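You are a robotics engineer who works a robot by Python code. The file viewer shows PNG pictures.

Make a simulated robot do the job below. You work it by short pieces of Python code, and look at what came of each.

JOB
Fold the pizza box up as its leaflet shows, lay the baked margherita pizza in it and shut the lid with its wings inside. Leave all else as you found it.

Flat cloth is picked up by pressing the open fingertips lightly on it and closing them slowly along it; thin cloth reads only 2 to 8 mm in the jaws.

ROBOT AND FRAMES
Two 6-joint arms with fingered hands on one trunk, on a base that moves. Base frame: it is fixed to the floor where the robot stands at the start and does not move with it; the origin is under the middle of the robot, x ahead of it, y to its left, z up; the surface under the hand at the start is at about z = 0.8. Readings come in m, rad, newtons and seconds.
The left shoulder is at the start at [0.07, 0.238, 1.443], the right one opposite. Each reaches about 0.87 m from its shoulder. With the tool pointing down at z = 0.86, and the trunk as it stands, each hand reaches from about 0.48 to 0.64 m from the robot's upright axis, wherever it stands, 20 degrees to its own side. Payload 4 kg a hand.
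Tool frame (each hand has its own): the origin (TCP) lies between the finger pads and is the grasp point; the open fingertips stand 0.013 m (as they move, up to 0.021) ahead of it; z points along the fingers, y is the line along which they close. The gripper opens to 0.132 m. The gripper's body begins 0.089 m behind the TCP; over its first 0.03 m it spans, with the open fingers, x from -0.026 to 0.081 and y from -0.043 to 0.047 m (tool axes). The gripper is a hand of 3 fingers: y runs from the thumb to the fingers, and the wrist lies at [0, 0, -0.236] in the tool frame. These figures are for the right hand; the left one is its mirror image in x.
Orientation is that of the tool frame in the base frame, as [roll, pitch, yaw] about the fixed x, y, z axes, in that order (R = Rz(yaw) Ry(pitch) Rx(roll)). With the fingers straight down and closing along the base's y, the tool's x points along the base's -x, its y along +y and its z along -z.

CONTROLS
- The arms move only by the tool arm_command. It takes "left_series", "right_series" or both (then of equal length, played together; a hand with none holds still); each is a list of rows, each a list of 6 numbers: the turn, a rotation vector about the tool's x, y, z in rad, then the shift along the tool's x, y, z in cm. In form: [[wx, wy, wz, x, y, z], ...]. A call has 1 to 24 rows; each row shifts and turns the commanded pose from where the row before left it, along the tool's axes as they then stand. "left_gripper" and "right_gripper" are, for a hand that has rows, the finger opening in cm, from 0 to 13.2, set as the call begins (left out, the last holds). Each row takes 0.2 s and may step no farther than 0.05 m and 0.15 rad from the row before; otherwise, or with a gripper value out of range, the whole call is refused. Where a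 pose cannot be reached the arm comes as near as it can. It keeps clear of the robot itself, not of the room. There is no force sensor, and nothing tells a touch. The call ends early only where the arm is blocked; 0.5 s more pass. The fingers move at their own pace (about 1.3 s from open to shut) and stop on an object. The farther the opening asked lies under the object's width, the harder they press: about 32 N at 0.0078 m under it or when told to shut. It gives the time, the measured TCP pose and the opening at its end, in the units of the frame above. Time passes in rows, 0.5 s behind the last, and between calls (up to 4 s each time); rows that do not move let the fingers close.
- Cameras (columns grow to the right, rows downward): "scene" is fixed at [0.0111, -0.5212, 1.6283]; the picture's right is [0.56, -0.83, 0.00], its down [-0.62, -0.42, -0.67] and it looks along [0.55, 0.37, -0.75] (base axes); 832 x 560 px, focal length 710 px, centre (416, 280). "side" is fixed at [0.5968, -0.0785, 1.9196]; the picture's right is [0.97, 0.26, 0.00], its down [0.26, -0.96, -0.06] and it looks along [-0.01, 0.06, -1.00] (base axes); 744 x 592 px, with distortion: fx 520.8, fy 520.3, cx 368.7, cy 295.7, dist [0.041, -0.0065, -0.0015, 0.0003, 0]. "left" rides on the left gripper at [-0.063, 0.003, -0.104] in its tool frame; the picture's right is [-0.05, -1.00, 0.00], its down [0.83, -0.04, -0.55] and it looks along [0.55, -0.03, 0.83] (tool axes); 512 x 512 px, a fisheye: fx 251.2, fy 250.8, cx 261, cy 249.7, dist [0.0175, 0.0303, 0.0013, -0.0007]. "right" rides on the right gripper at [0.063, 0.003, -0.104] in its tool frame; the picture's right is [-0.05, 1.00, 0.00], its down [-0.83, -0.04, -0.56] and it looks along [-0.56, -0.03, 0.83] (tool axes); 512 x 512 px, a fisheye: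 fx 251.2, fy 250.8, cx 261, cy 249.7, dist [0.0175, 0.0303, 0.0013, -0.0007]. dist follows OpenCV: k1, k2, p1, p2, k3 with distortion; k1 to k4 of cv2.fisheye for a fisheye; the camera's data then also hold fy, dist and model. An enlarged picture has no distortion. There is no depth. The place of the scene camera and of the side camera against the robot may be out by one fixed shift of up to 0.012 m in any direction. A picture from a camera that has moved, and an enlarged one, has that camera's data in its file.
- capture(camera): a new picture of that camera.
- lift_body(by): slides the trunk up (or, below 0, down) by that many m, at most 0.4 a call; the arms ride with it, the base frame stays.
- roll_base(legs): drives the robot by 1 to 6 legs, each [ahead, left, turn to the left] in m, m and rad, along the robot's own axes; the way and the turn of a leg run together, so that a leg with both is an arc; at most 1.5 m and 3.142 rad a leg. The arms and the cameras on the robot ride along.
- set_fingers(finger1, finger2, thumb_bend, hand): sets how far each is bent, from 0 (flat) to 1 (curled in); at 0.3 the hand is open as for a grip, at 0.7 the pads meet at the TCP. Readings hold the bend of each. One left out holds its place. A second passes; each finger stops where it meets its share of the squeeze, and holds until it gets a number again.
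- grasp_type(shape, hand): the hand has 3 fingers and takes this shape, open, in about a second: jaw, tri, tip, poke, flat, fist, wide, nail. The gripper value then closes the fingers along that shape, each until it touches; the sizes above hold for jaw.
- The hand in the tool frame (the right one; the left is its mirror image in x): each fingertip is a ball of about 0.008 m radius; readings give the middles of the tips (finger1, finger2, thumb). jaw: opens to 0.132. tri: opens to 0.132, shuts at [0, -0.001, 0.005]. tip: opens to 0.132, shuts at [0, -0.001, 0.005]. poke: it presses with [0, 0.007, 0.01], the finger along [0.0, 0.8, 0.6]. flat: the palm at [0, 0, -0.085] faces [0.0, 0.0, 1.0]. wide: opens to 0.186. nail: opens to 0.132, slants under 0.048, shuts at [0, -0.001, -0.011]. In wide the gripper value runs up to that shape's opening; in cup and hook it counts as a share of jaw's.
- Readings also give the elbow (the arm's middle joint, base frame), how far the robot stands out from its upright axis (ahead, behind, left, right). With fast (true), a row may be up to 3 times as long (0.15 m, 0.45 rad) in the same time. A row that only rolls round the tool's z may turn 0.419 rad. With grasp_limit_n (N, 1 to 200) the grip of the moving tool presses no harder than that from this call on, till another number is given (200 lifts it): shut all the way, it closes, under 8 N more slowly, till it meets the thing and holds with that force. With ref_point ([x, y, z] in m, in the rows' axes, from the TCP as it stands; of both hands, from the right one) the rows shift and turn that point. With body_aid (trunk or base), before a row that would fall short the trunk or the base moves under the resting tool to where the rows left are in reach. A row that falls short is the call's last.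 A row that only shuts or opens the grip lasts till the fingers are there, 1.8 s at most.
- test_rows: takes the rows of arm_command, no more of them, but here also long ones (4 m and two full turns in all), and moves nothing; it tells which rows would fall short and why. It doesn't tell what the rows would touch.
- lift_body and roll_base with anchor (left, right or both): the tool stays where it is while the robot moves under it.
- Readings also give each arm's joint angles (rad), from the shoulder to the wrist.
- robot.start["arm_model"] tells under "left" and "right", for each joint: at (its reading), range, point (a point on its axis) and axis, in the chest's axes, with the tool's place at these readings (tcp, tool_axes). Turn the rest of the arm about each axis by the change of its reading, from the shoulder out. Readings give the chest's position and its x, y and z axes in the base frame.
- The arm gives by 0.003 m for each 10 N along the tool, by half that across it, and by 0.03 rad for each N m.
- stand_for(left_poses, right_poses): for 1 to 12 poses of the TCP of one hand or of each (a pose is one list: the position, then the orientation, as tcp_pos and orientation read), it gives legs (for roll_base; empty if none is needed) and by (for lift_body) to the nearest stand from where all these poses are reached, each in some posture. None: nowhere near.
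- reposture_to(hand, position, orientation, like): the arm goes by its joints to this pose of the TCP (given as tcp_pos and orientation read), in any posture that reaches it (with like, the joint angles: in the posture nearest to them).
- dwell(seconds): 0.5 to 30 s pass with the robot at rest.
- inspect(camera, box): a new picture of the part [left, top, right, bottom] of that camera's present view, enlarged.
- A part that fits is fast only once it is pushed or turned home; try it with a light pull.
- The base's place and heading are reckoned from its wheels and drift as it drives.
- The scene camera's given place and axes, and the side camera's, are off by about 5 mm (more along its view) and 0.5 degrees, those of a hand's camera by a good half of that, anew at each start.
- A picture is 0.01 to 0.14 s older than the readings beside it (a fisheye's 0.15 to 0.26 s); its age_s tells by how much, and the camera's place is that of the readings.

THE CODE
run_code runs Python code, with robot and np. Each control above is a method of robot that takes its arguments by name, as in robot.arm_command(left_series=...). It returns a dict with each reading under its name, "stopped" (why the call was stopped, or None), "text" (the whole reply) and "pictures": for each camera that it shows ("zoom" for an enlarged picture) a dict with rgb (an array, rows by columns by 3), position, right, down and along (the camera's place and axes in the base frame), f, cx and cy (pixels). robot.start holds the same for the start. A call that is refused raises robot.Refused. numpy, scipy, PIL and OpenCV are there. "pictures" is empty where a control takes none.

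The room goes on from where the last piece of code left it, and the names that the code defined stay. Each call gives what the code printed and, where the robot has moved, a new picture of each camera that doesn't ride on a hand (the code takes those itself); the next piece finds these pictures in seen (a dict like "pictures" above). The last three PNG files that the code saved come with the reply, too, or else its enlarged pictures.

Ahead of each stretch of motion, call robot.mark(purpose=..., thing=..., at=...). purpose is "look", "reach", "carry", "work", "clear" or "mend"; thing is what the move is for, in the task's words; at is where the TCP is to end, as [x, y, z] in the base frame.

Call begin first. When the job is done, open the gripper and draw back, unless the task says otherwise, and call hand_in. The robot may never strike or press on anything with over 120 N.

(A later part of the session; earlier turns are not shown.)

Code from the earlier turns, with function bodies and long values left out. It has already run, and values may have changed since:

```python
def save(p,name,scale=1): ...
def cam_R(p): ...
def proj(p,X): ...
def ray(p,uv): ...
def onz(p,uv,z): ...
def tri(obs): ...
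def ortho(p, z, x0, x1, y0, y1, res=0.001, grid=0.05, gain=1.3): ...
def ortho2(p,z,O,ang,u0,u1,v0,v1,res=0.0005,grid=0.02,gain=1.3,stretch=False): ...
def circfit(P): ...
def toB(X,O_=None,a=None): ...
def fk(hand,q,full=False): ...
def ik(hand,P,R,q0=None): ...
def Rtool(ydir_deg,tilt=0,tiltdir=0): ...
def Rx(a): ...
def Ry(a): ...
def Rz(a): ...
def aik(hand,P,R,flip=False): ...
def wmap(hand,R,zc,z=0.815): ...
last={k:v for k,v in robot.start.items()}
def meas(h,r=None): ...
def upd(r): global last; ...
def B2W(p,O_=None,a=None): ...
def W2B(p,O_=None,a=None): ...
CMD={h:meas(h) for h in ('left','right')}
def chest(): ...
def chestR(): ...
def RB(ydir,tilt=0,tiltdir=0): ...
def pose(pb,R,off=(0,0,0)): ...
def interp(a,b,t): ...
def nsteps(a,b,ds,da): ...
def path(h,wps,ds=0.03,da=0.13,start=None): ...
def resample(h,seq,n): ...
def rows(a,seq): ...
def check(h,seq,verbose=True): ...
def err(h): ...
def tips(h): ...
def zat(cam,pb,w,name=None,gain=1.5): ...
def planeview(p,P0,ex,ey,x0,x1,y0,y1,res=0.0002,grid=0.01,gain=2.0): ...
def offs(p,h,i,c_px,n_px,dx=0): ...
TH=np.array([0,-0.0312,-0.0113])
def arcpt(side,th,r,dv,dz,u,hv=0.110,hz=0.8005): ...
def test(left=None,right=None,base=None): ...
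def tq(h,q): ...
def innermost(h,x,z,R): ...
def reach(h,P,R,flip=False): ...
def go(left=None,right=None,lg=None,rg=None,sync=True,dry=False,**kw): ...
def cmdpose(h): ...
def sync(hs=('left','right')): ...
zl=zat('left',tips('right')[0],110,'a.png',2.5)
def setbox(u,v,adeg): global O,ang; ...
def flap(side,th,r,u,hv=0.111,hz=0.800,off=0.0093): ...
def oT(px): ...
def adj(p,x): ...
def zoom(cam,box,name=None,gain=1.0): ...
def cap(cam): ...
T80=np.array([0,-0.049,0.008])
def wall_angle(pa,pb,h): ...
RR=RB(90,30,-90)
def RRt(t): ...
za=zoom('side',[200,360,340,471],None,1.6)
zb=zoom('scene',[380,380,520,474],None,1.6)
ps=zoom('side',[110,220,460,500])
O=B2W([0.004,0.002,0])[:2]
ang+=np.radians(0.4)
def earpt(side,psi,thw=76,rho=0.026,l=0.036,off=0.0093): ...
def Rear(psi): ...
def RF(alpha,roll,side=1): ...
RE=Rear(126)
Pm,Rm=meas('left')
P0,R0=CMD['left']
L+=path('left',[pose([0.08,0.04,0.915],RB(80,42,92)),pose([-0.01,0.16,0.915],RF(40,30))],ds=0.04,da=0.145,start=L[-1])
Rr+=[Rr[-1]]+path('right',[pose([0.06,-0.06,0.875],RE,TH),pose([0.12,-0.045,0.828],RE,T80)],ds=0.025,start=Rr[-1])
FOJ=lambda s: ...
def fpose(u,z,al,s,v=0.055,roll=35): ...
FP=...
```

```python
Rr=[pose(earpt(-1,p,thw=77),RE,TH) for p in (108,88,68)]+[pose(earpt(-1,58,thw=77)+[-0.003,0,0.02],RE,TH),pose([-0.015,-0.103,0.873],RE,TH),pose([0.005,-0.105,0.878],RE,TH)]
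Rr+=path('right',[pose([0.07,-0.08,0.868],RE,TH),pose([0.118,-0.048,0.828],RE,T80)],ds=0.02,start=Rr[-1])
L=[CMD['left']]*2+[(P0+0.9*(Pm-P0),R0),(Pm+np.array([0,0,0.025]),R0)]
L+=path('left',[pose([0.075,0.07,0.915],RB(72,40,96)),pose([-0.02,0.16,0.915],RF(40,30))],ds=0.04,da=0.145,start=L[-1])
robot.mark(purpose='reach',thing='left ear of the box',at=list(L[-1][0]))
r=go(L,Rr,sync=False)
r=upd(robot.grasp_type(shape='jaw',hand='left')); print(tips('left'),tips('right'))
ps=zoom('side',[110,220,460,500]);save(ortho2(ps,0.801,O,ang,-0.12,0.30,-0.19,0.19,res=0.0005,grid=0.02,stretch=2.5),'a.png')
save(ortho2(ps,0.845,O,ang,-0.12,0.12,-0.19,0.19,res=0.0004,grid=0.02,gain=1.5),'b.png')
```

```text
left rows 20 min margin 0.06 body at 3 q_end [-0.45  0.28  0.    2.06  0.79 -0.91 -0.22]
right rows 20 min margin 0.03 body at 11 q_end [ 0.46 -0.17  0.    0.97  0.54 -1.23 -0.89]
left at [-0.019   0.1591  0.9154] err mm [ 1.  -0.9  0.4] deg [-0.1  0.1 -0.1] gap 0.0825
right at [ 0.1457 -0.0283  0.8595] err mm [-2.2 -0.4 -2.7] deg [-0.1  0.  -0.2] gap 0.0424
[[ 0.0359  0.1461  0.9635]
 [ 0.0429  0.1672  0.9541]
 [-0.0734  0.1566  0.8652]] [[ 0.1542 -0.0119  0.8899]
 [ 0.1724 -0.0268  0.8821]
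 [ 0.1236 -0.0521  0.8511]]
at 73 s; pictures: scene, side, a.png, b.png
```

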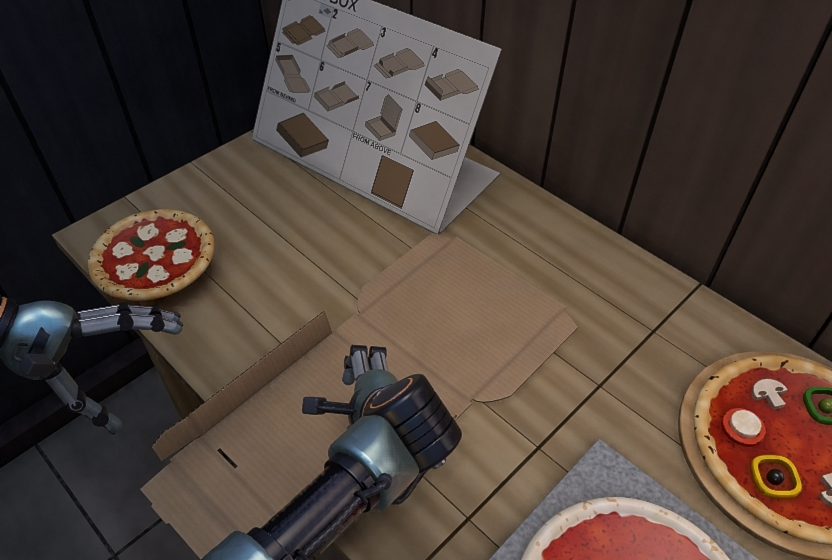

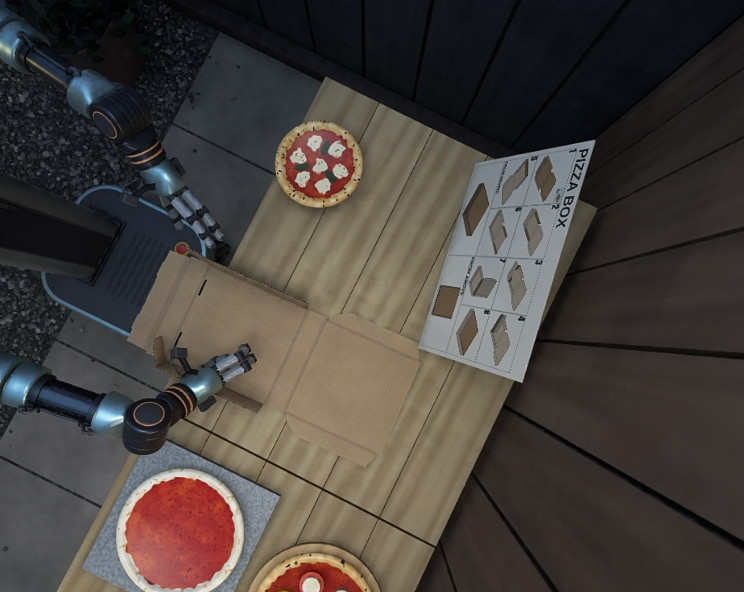

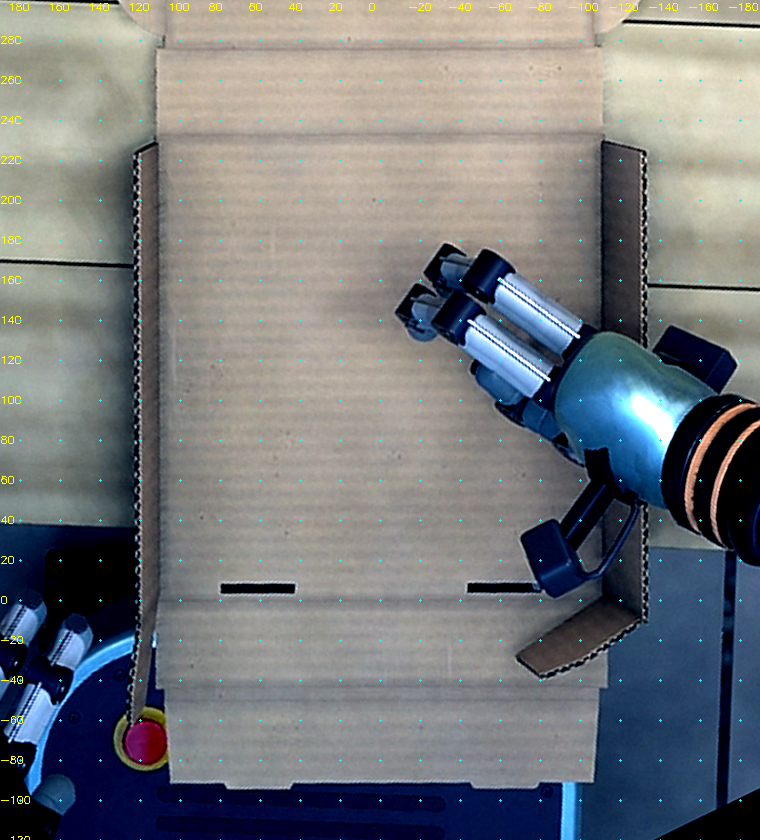

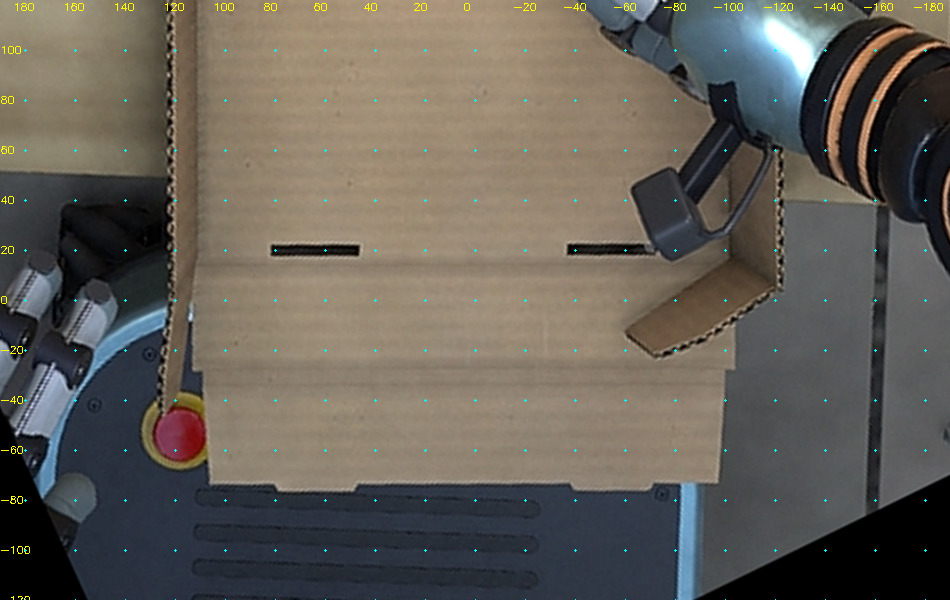

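```python
TJ=np.array([0,-0.031,0.005]); RLe=RF(45,30)
L=path('left',[pose([-0.04,0.15,0.85],RLe,TJ),pose([-0.033,0.139,0.825],RLe,TJ)],ds=0.012)
Rr=[CMD['right']]+path('right',[pose([0.118,-0.048,0.800],RE,T80)],ds=0.006)
r=go(L,Rr,lg=4.5,rg=8.0,sync=False); print(tips('left'),tips('right'),last['left_fingertips'])
zat('scene',[-0.01,0.11,0.83],220,'a.png',2);zat('left',[-0.02,0.11,0.83],240,'b.png',2);
```

```text
left rows 7 min margin 0.31 body at 6 q_end [-0.43  0.13  0.    1.82  0.89 -0.73 -0.57]
right rows 7 min margin 0.05 body at 0 q_end [ 0.48 -0.16  0.    0.84  0.57 -1.14 -0.95]
left at [-0.0127  0.1399  0.8497] err mm [ 1.4 -1.6 -0.3] deg [-0.2 -0.2 -0. ] gap 0.0428
right at [ 0.1465 -0.0285  0.8423] err mm [-1.4 -0.5  8.1] deg [-0.6  1.1 -0.2] gap 0.0752
[[ 0.0042  0.1272  0.8693]
 [ 0.0131  0.1474  0.8605]
 [-0.0327  0.1387  0.8255]] [[ 0.1701  0.0065  0.8687]
 [ 0.1881 -0.0082  0.8622]
 [ 0.1177 -0.0491  0.8147]] [[-0.012, 0.0258, 0.0049], [0.0118, 0.0259, 0.0055], [0.0005, -0.0312, 0.0031]]
at 75 s; pictures: scene, side, a.png, b.png
```

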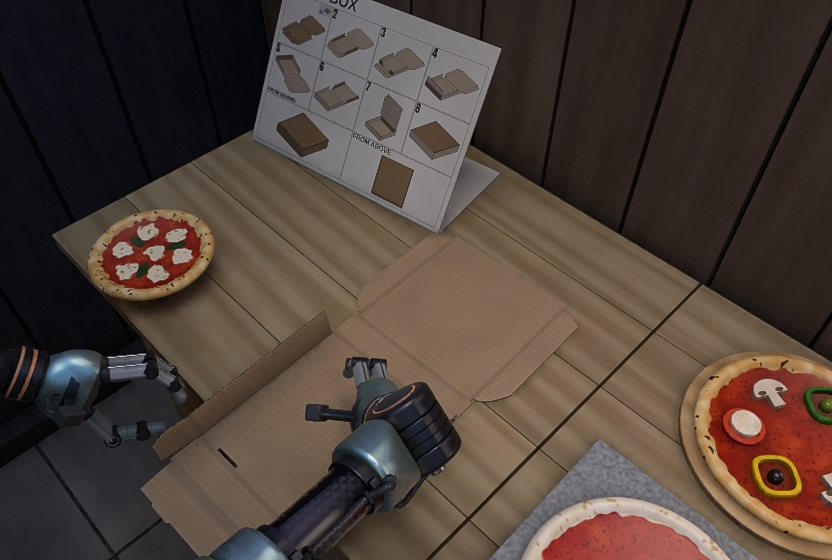

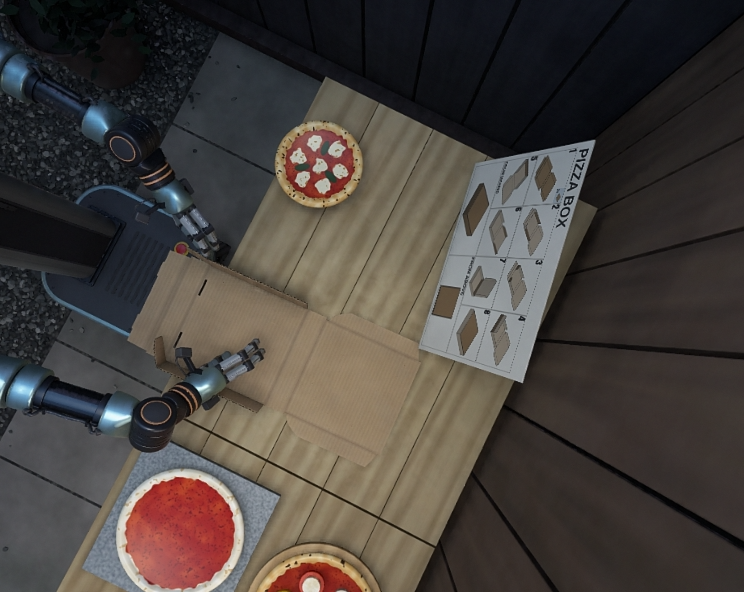

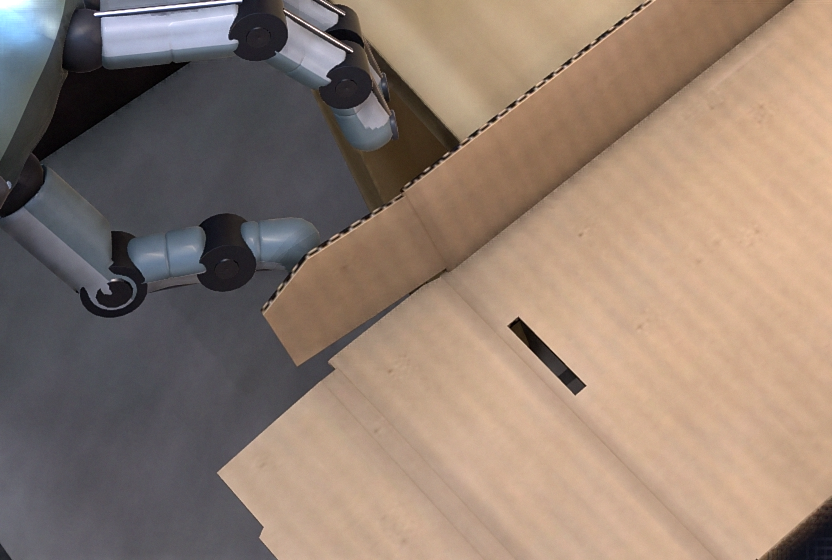

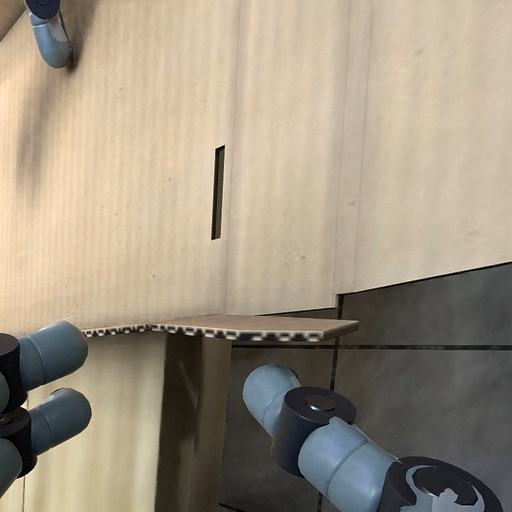

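```python
TJ=np.array([0,-0.031,0.0035])
L=[pose(earpt(1,p,thw=77,rho=0.027,l=0.035),RLe,TJ) for p in (0,15,30,45,60,75,90,103,115,126,135)]
robot.mark(purpose='work',thing='left ear of the box',at=list(L[-1][0]))
r=go(L); print(tips('left'))
zat('scene',[-0.0,0.09,0.83],220,'a.png',2);zat('left',[0.0,0.09,0.83],240,'b.png',2);
```

```text
left rows 11 min margin 0.11 body at 7 q_end [-0.25 -0.05  0.    1.71  0.68 -0.81 -0.54]
left at [0.0403 0.0874 0.8578] err mm [-0.7 -0.9  0.4] deg [-0.3 -0.1  0. ] gap 0.0429
right at [ 0.1488 -0.0268  0.8442] err mm [ 0.9  1.2 10. ] deg [-0.5  0.8 -0.2] gap 0.0812
[[0.0604 0.0746 0.8798]
 [0.0684 0.0958 0.871 ]
 [0.0217 0.0852 0.8322]]
at 77 s; pictures: scene, side, a.png, b.png
```

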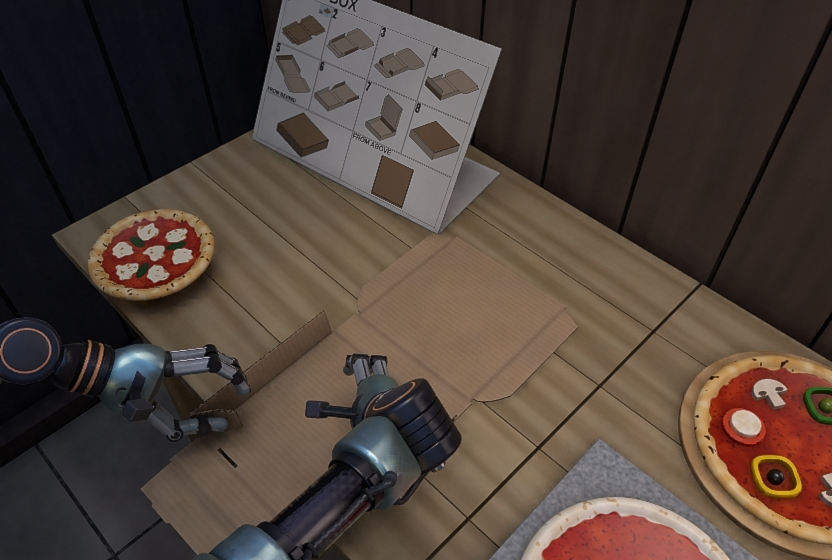

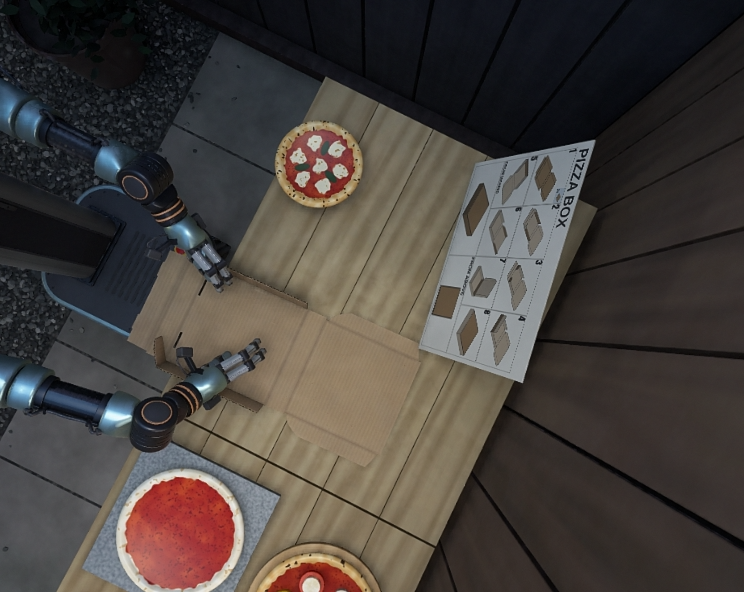

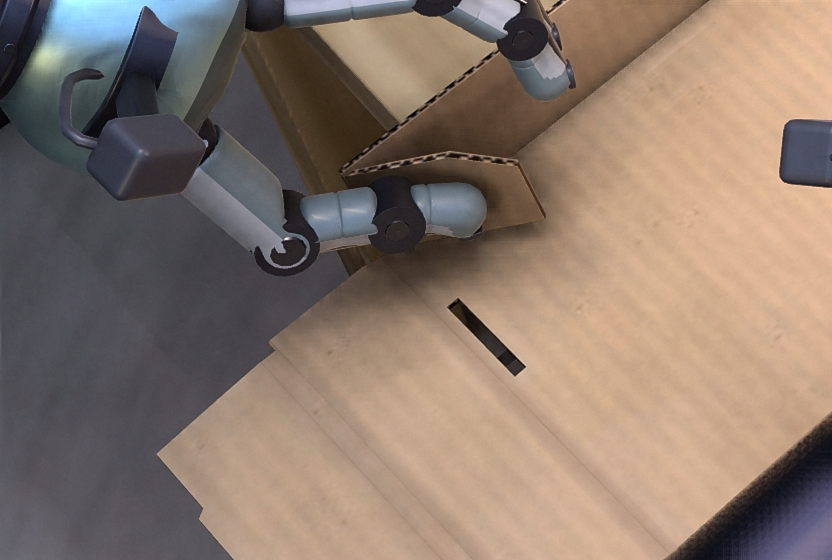

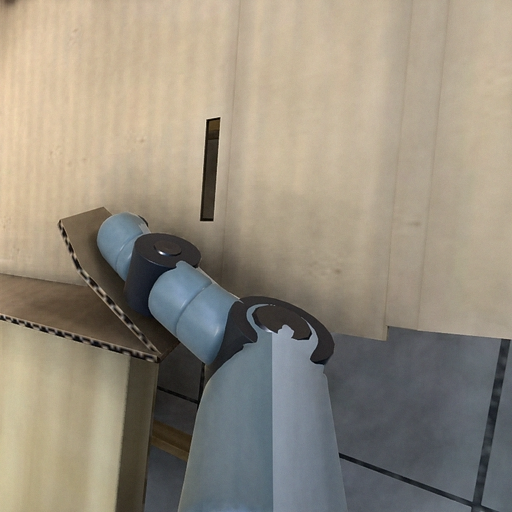

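```python
FJ=np.array([0.012,0.0265,0.005])
def fpose(u,z,al,v=0.058,roll=35,F=None): return pose([u,v,0.8+z],RF(al,roll),FJ if F is None else F)
L=[pose(earpt(1,p,thw=77,rho=0.027,l=0.035),RLe,TJ) for p in (118,98,76)]
L+=path('left',[pose([-0.06,0.08,0.84],RF(50,32),TJ),fpose(-0.095,0.062,66,0.07),fpose(-0.112,0.03,76),fpose(-0.112,-0.018,78)],ds=0.025,start=L[-1])
for p in L: print(W2B(p[0]+p[1]@TJ),W2B(p[0]+p[1]@FJ))
robot.mark(purpose='reach',thing='front wall of the box',at=list(L[-1][0]))
r=go(L); print(tips('left'))
ps=zoom('side',[110,220,460,500]);save(ortho2(ps,0.801,O,ang,-0.14,0.26,-0.19,0.19,res=0.0005,grid=0.02,stretch=2.5),'a.png')
zat('scene',[-0.06,0.07,0.81],240,'b.png',2);zat('left',[-0.08,0.04,0.80],300,'c.png',2);
```

```text
[0.0112 0.0827 0.8342] [0.057  0.0924 0.8697]
[-0.0013  0.082   0.8344] [0.0445 0.0917 0.8699]
[-0.0145  0.0862  0.8334] [0.0313 0.0958 0.8689]
[-0.0373  0.0831  0.8367] [0.0071 0.0926 0.874 ]
[-0.06  0.08  0.84] [-0.0172  0.0894  0.8791]
[-0.0766  0.0753  0.833 ] [-0.0365  0.0845  0.875 ]
[-0.093   0.0706  0.8261] [-0.0559  0.0796  0.8707]
[-0.1094  0.0658  0.8194] [-0.0754  0.0748  0.8664]
[-0.1258  0.061   0.8128] [-0.095  0.07   0.862]
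[-0.1298  0.055   0.7944] [-0.1034  0.064   0.8461]
[-0.1338  0.049   0.7762] [-0.112  0.058  0.83 ]
[-0.1328  0.049   0.7518] [-0.112  0.058  0.806]
[-0.1319  0.049   0.7274] [-0.112  0.058  0.782]
left rows 13 min margin 0.08 body at 10 q_end [-0.41 -0.08  0.    0.99  2.35 -0.91 -2.68]
left at [-0.1287  0.0512  0.761 ] err mm [-0.4  0.1  2.6] deg [ 0.  -0.3  0.1] gap 0.045
right at [ 0.1482 -0.0284  0.845 ] err mm [ 0.2 -0.5 10.8] deg [-0.4  0.8 -0.4] gap 0.0807
[[-0.1249  0.0384  0.7906]
 [-0.1117  0.0586  0.7874]
 [-0.1322  0.0482  0.7289]]
at 81 s; pictures: scene, side, a.png, b.png, c.png
```

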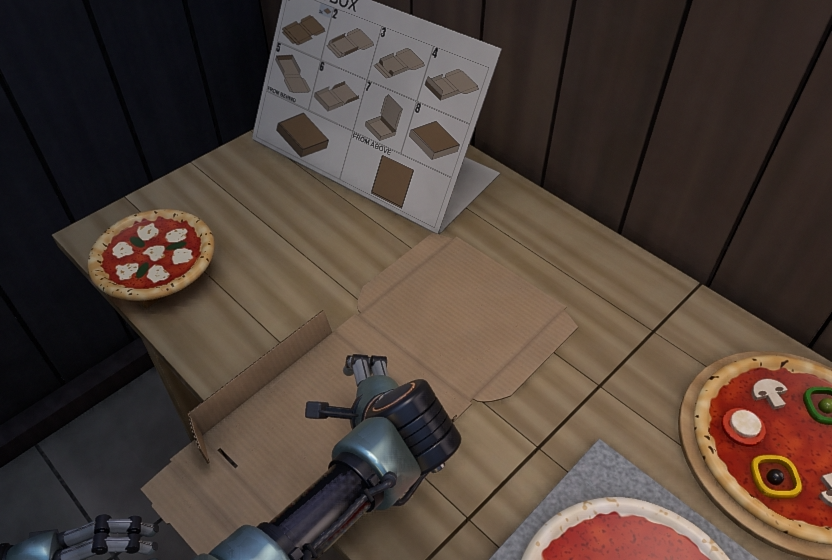

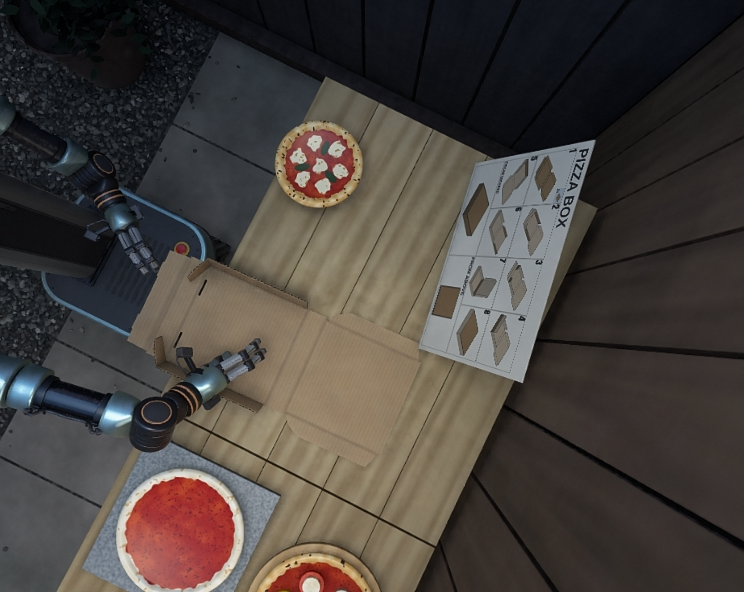

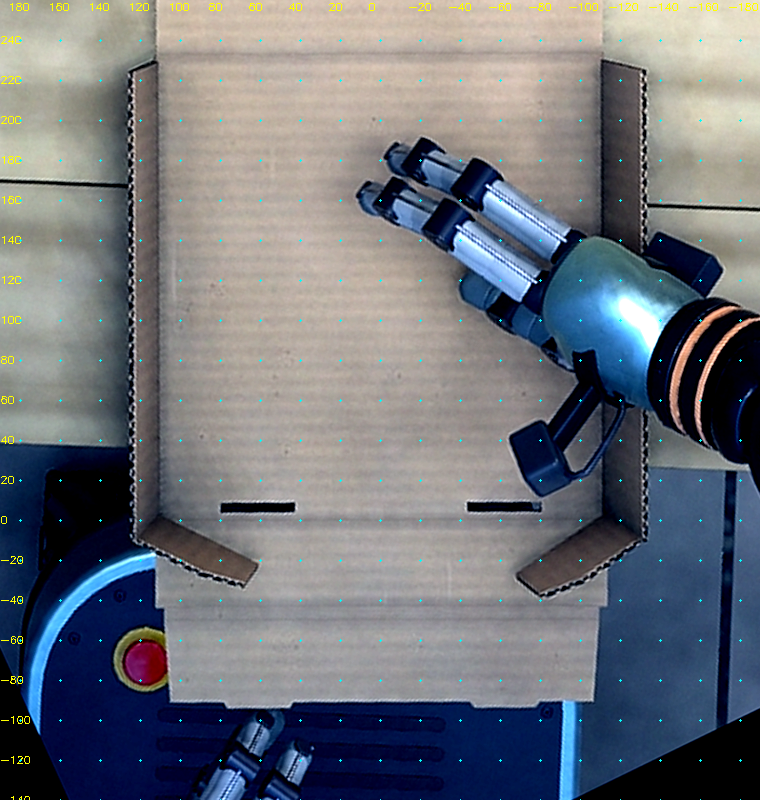

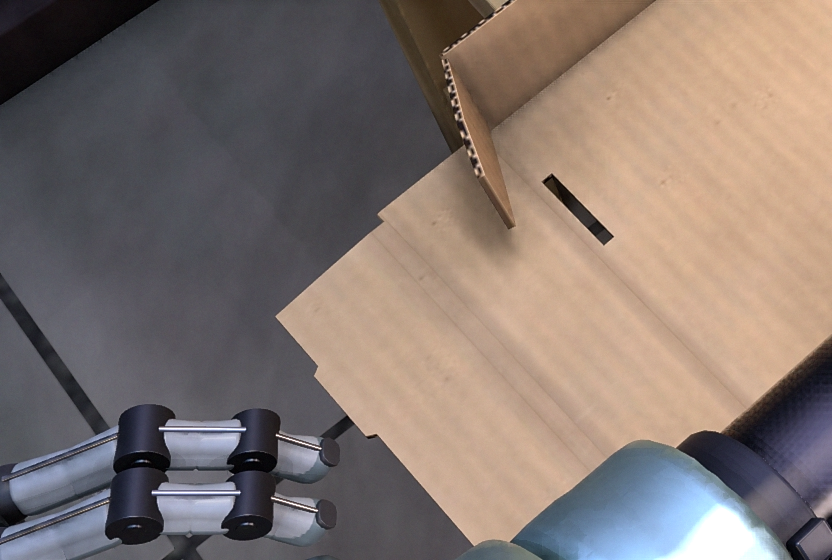

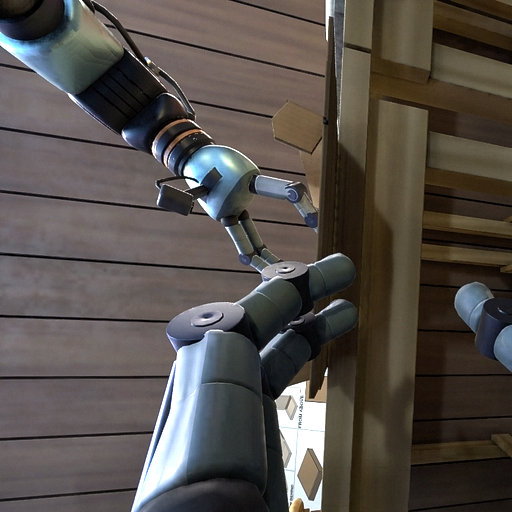

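```python
FJ=np.array([0.012,0.029,0.005])
pts=[(-0.100,-0.021,78),(-0.085,-0.021,78),(-0.083,-0.008,78),(-0.083,0.006,77),(-0.081,0.021,76),(-0.075,0.036,75),(-0.065,0.050,74),(-0.052,0.062,73),(-0.036,0.070,72)]
L=[fpose(*p) for p in pts]
robot.mark(purpose='work',thing='front wall of the box',at=list(L[-1][0]))
r=go(L); print(tips('left'))
zs=zat('side',[-0.02,0.0,0.83],200,'a.png',1.6)
zb=zat('scene',[-0.03,0.07,0.83],240,'b.png',2);zat('left',[-0.03,0.04,0.85],300,'c.png',2);
```

```text
left rows 9 min margin 0.07 body at 8 q_end [-0.52 -0.11  0.    1.55  1.79 -0.62 -1.96]
left at [-0.0569  0.0501  0.8462] err mm [-1.5 -0.9  0.4] deg [ 0.1 -0.2  0.1] gap 0.0457
right at [ 0.1515 -0.0295  0.8449] err mm [ 3.6 -1.5 10.7] deg [-0.4  0.3 -0.1] gap 0.0811
[[-0.05    0.0373  0.8753]
 [-0.0373  0.0575  0.8707]
 [-0.0638  0.0471  0.8146]]
at 83 s; pictures: scene, side, a.png, b.png, c.png
```

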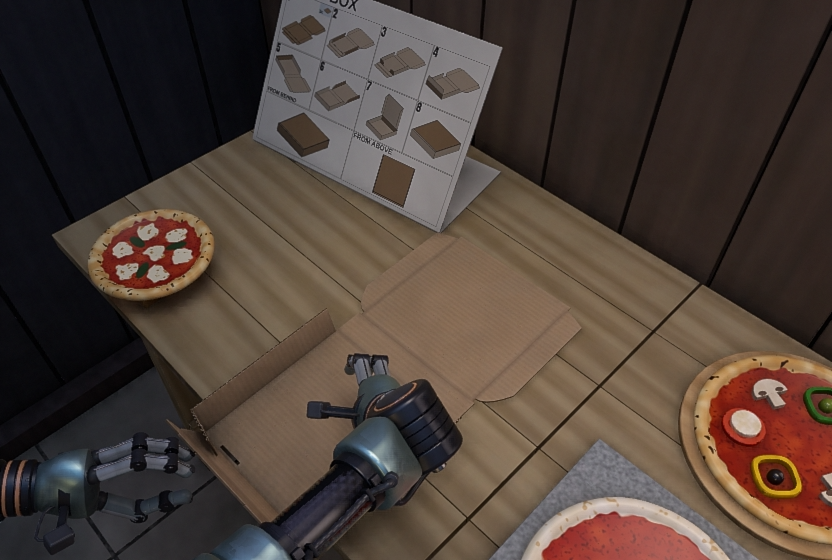

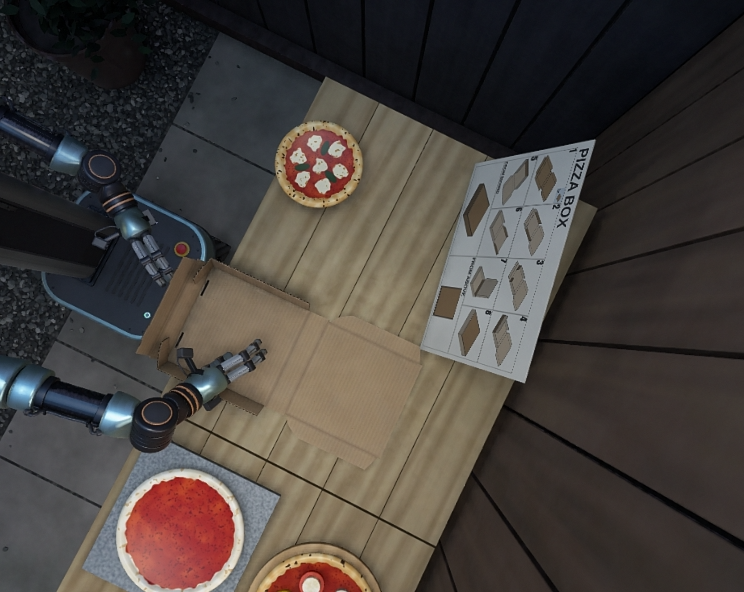

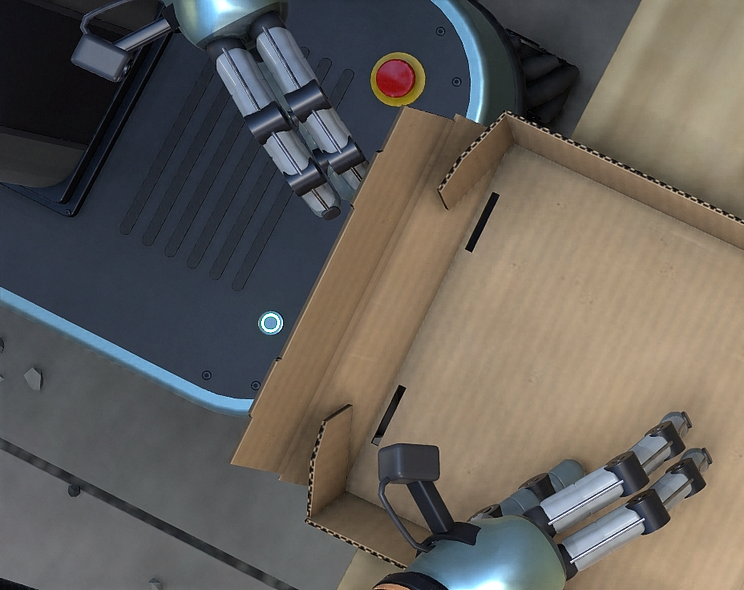

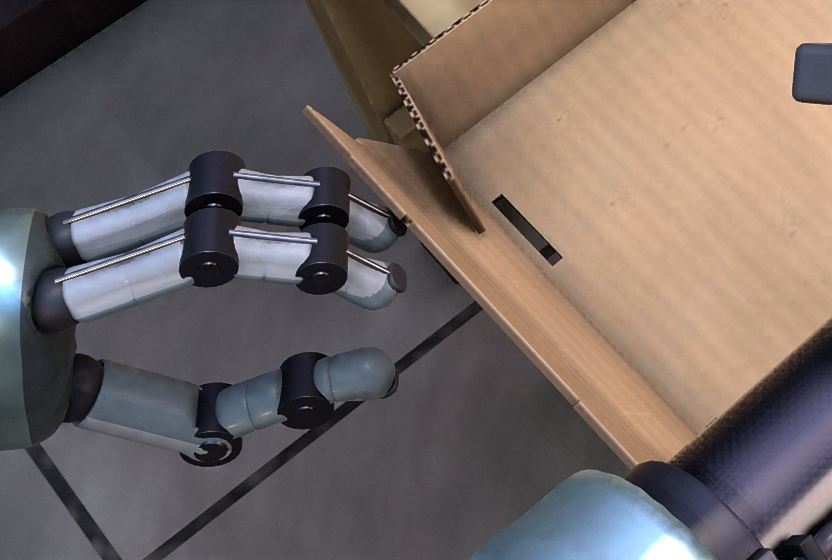

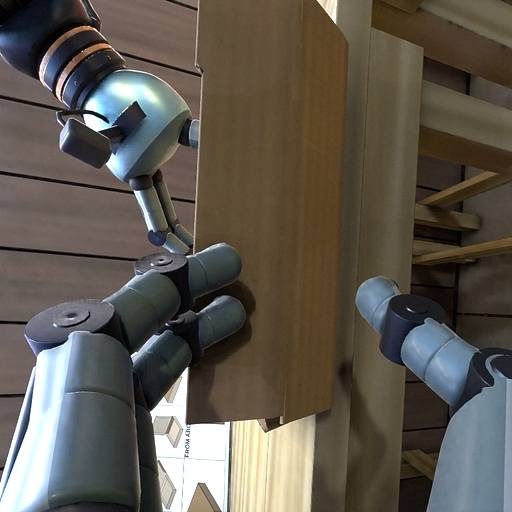

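```python
for nm,a,b in [('inner top L',(404,107),(307,106)),('outer top L',(456,115),(357,139)),('slot L outer-far',(499,195),(501,194)),('slot L inner-far',(472,252),(563,258)),('ear root top',(507,113),(393,72)),('ear tip bottom',(447,208),(483,231))]:
    X,e=tri([(zs,a),(zb,b)]); print(nm,W2B(X),np.round(e,4))
ps=zoom('side',[110,220,460,500]);save(ortho2(ps,0.801,O,ang,-0.1,0.52,-0.19,0.22,res=0.0006,grid=0.02,stretch=2.5),'a.png')
```

```text
inner top L [-0.0274  0.1063  0.8844] [0.0004 0.0004]
outer top L [-0.0159  0.1131  0.8394] [0.0004 0.0004]
slot L outer-far [0.0133 0.0806 0.8013] [0.0002 0.0002]
slot L inner-far [0.0132 0.0441 0.8006] [0.0004 0.0004]
ear root top [0.0092 0.1263 0.8394] [0.0002 0.0002]
ear tip bottom [-0.0039  0.0623  0.8209] [0.0008 0.0008]
at 83 s; pictures: a.png
```

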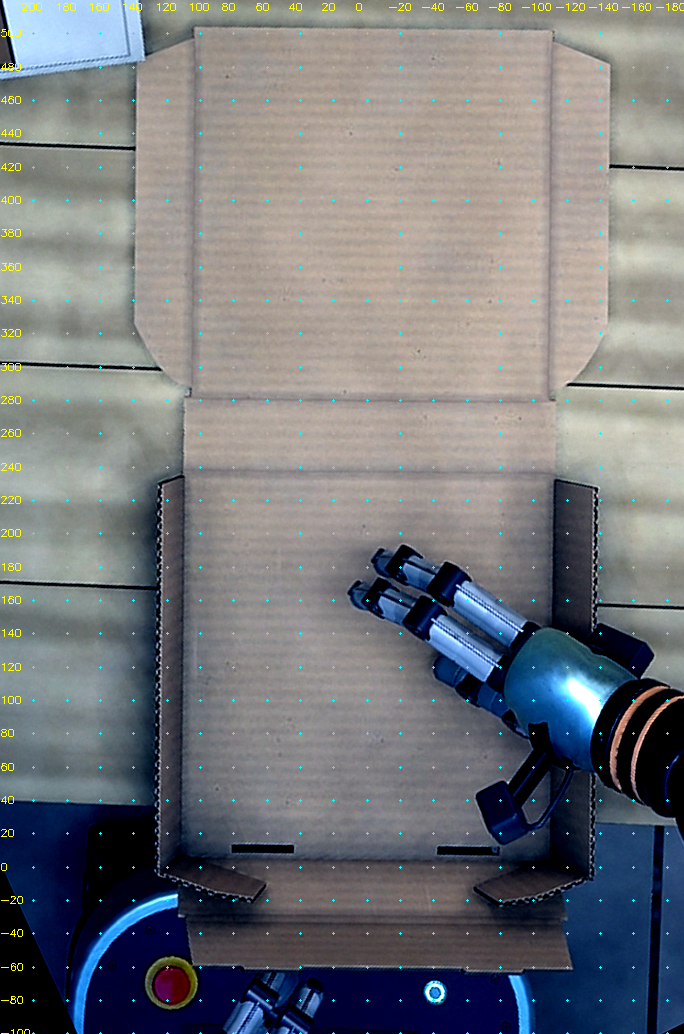

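```python
O=B2W([0.0045,0.0,0])[:2]; ang+=np.radians(-0.3)
pts=[(-0.025,0.074,72),(-0.011,0.077,72),(0.003,0.079,71),(0.015,0.077,67),(0.025,0.073,61),(0.031,0.067,57)]
L=[fpose(*p) for p in pts]
for p in L: print(W2B(p[0]+p[1]@TJ),W2B(p[0]+p[1]@FJ))
r=go(L); print(tips('left'))
zs=zat('side',[-0.0,0.0,0.83],200,'a.png',1.6)
zb=zat('scene',[-0.0,0.07,0.83],240,'b.png',2);zat('right',[0.01,0.05,0.85],200,'c.png',2);
```

```text
[-0.0513  0.049   0.8194] [-0.025  0.058  0.874]
[-0.0373  0.049   0.8224] [-0.011  0.058  0.877]
[-0.0242  0.049   0.8249] [0.003 0.058 0.879]
[-0.0159  0.049   0.8249] [0.015 0.058 0.877]
[-0.0112  0.049   0.8245] [0.025 0.058 0.873]
[-0.0085  0.049   0.8211] [0.031 0.058 0.867]
left rows 6 min margin 0.07 body at 4 q_end [-0.35 -0.11  0.    1.63  1.08 -0.65 -1.09]
left at [0.0046 0.0504 0.8514] err mm [-1.4 -0.7  2.7] deg [-0.1 -0.4 -0.1] gap 0.0457
right at [ 0.1474 -0.0282  0.845 ] err mm [ 3.9 -1.  10.8] deg [-0.3  0.1 -0.1] gap 0.0812
[[ 0.0187  0.0376  0.8778]
 [ 0.0316  0.0566  0.8721]
 [-0.0102  0.0474  0.8227]]
at 85 s; pictures: scene, side, a.png, b.png, c.png
```

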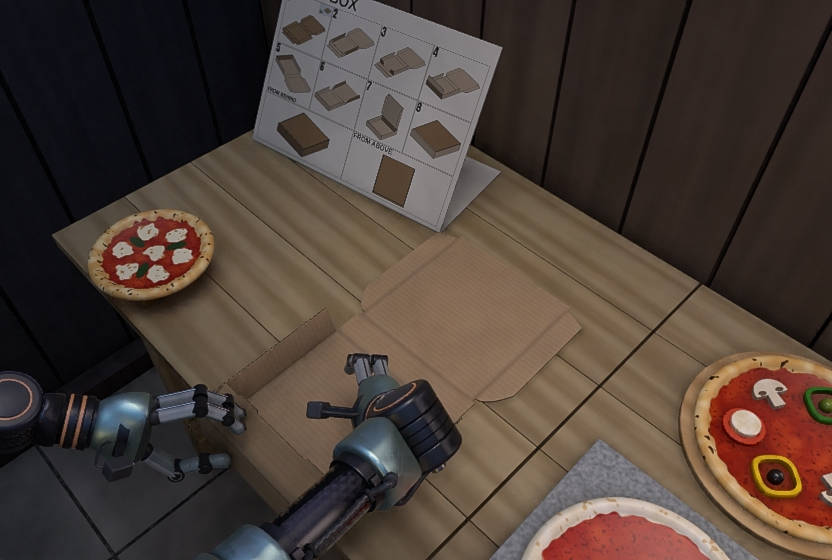

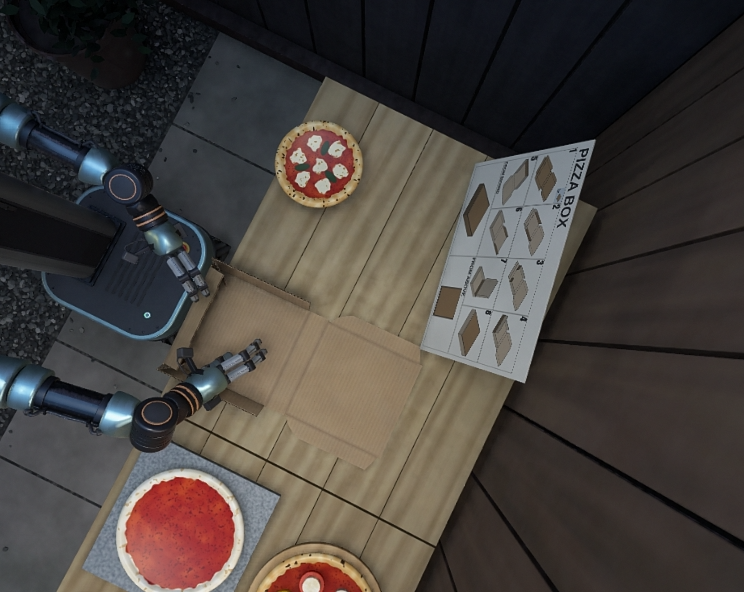

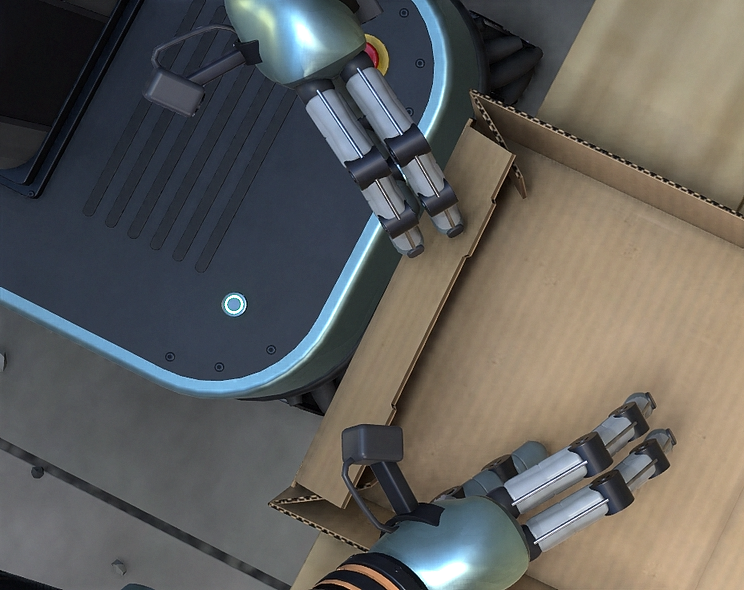

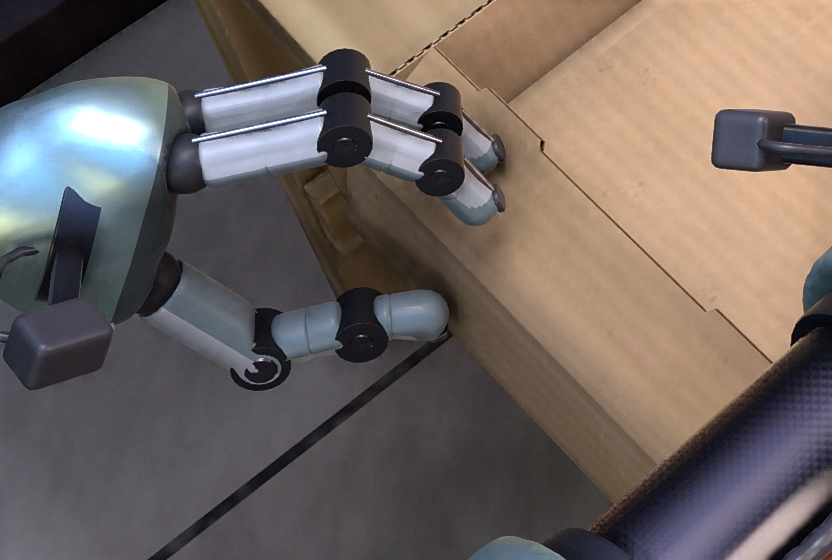

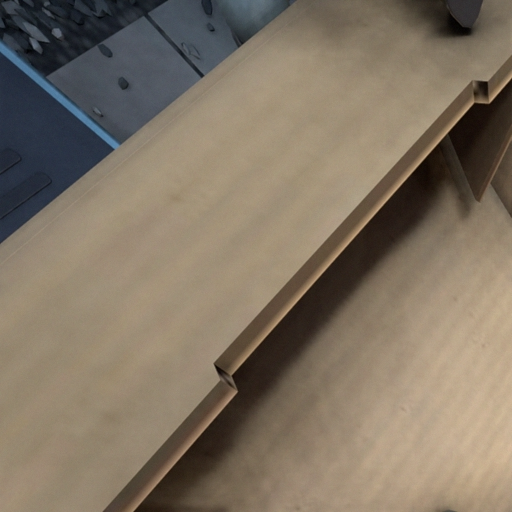

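```python
for nm,a,b in [('inner top L',(514,155),(433,47)),('tab L outer',(496,201),(487,88)),('tab L inner',(468,257),(543,139))]:
    X,e=tri([(zs,a),(zb,b)]); print(nm,W2B(X),np.round(e,4))
z1=zat('side',[0.015,0.10,0.84],60,None); z2=zat('side',[0.015,-0.10,0.84],60,None)
save(np.clip(np.hstack([z1['rgb'],z2['rgb']])*1.8,0,255).astype(np.uint8),'a.png')
pr=cap('right'); save(np.clip(pr['rgb']*2.0,0,255).astype(np.uint8),'b.png',1.8)
pl=cap('left'); save(np.clip(pl['rgb']*2.0,0,255).astype(np.uint8),'c.png',1.8)
```

```text
inner top L [0.0498 0.1065 0.8691] [0.0001 0.0001]
tab L outer [0.0522 0.0793 0.8688] [0.0005 0.0005]
tab L inner [0.0523 0.046  0.8724] [0.0001 0.0001]
at 85 s; pictures: a.png, b.png, c.png
```

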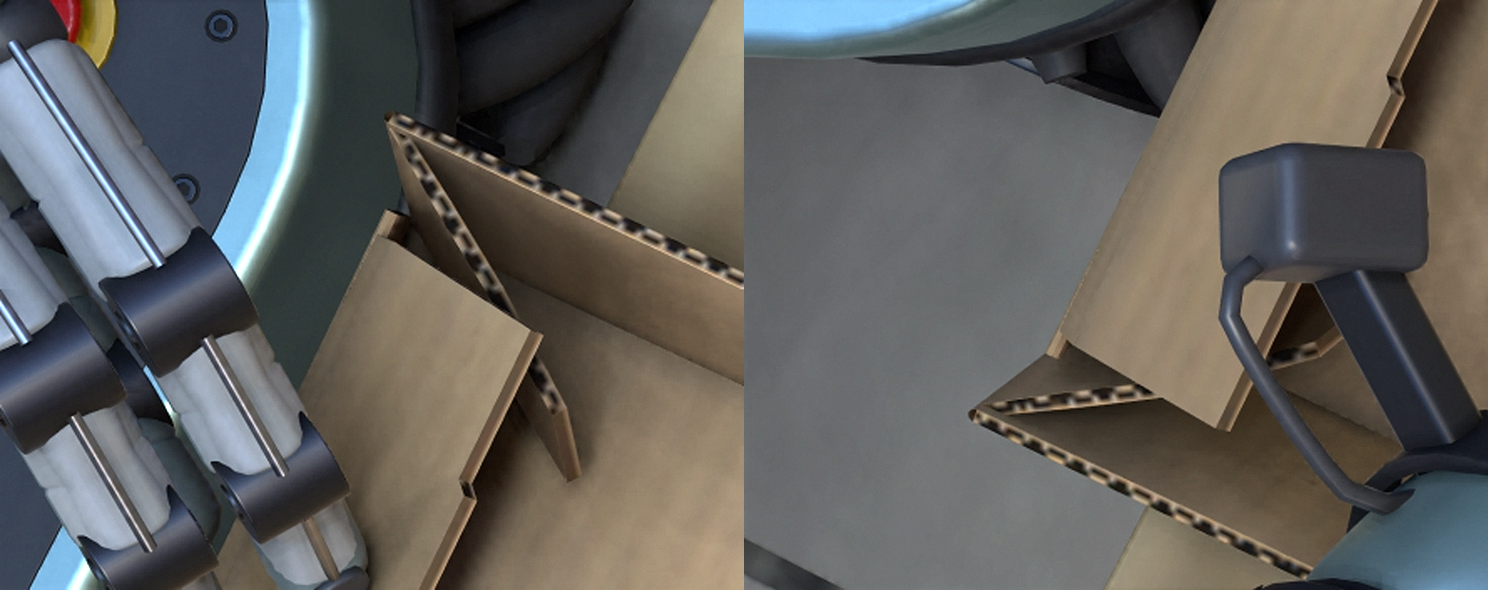

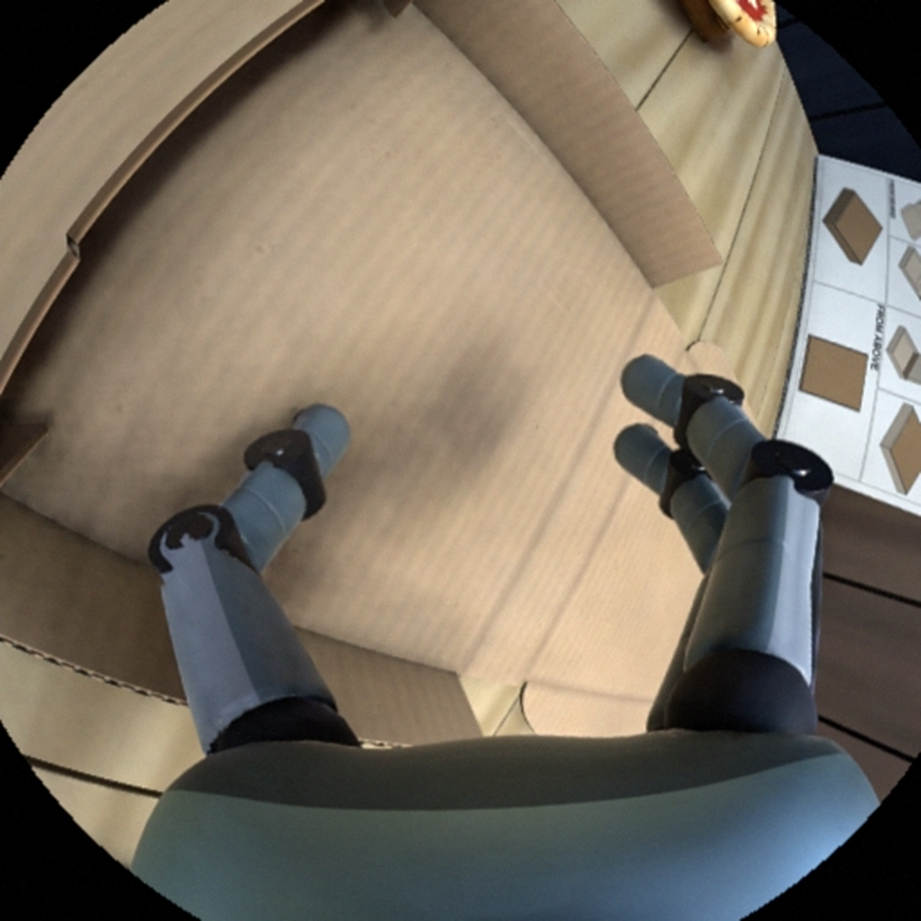

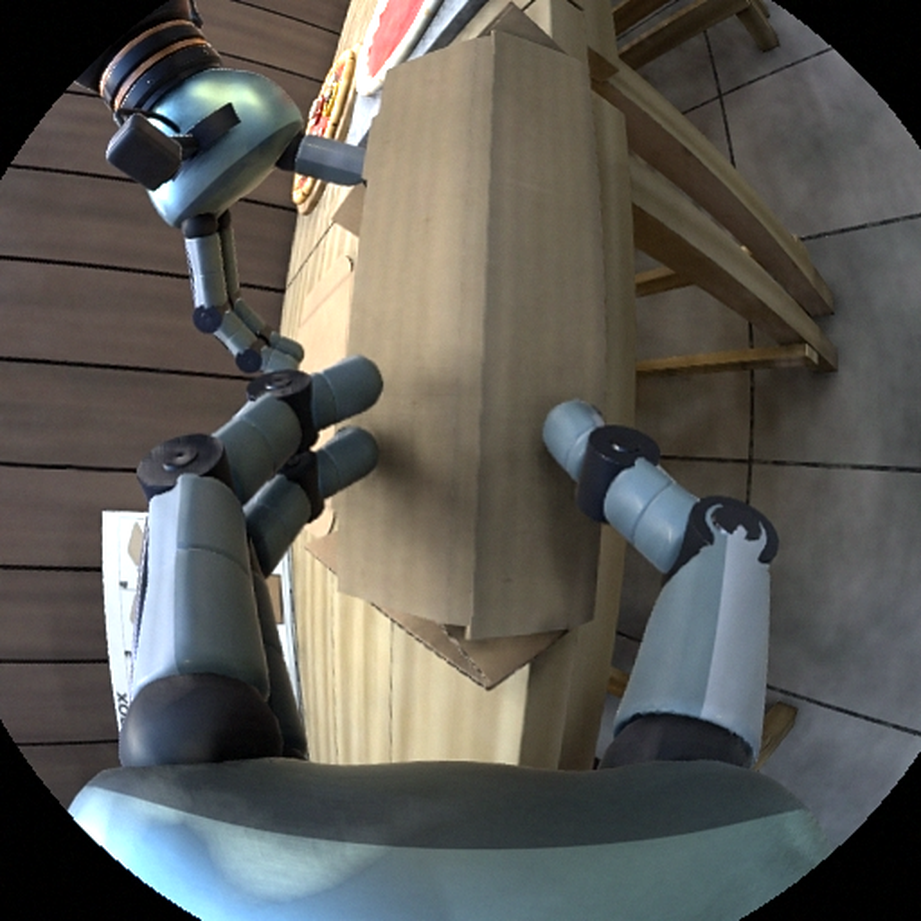

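```python
L=[fpose(0.026,0.066,57),fpose(0.021,0.065,57),fpose(0.017,0.064,57)]
r=go(L); print(tips('left'))
def ears():
    global z1,z2,zb,zl
    z1=zat('side',[0.015,0.09,0.84],70,None); z2=zat('side',[0.015,-0.09,0.84],70,None)
    save(np.clip(np.hstack([z1['rgb'],z2['rgb']])*1.8,0,255).astype(np.uint8),'a.png')
    zb=zat('scene',[0.01,0.08,0.84],150,'b.png',2)
    pl=cap('left'); pr=cap('right'); save(np.clip(np.hstack([pl['rgb'],pr['rgb']])*2.0,0,255).astype(np.uint8),'c.png',1.5)
ears()
```

```text
left rows 3 min margin 0.07 body at 2 q_end [-0.39 -0.11  0.    1.64  1.11 -0.64 -1.13]
left at [-0.0054  0.0496  0.8489] err mm [ 2.6 -1.5  3.2] deg [-0.  -0.7  0. ] gap 0.0464
right at [ 0.1472 -0.0286  0.8452] err mm [ 3.7 -1.4 11. ] deg [-0.5  0.2 -0.1] gap 0.0819
[[ 0.0085  0.0368  0.8754]
 [ 0.0214  0.0558  0.8698]
 [-0.0201  0.0465  0.8201]]
at 86 s; pictures: scene, side, a.png, b.png, c.png
```

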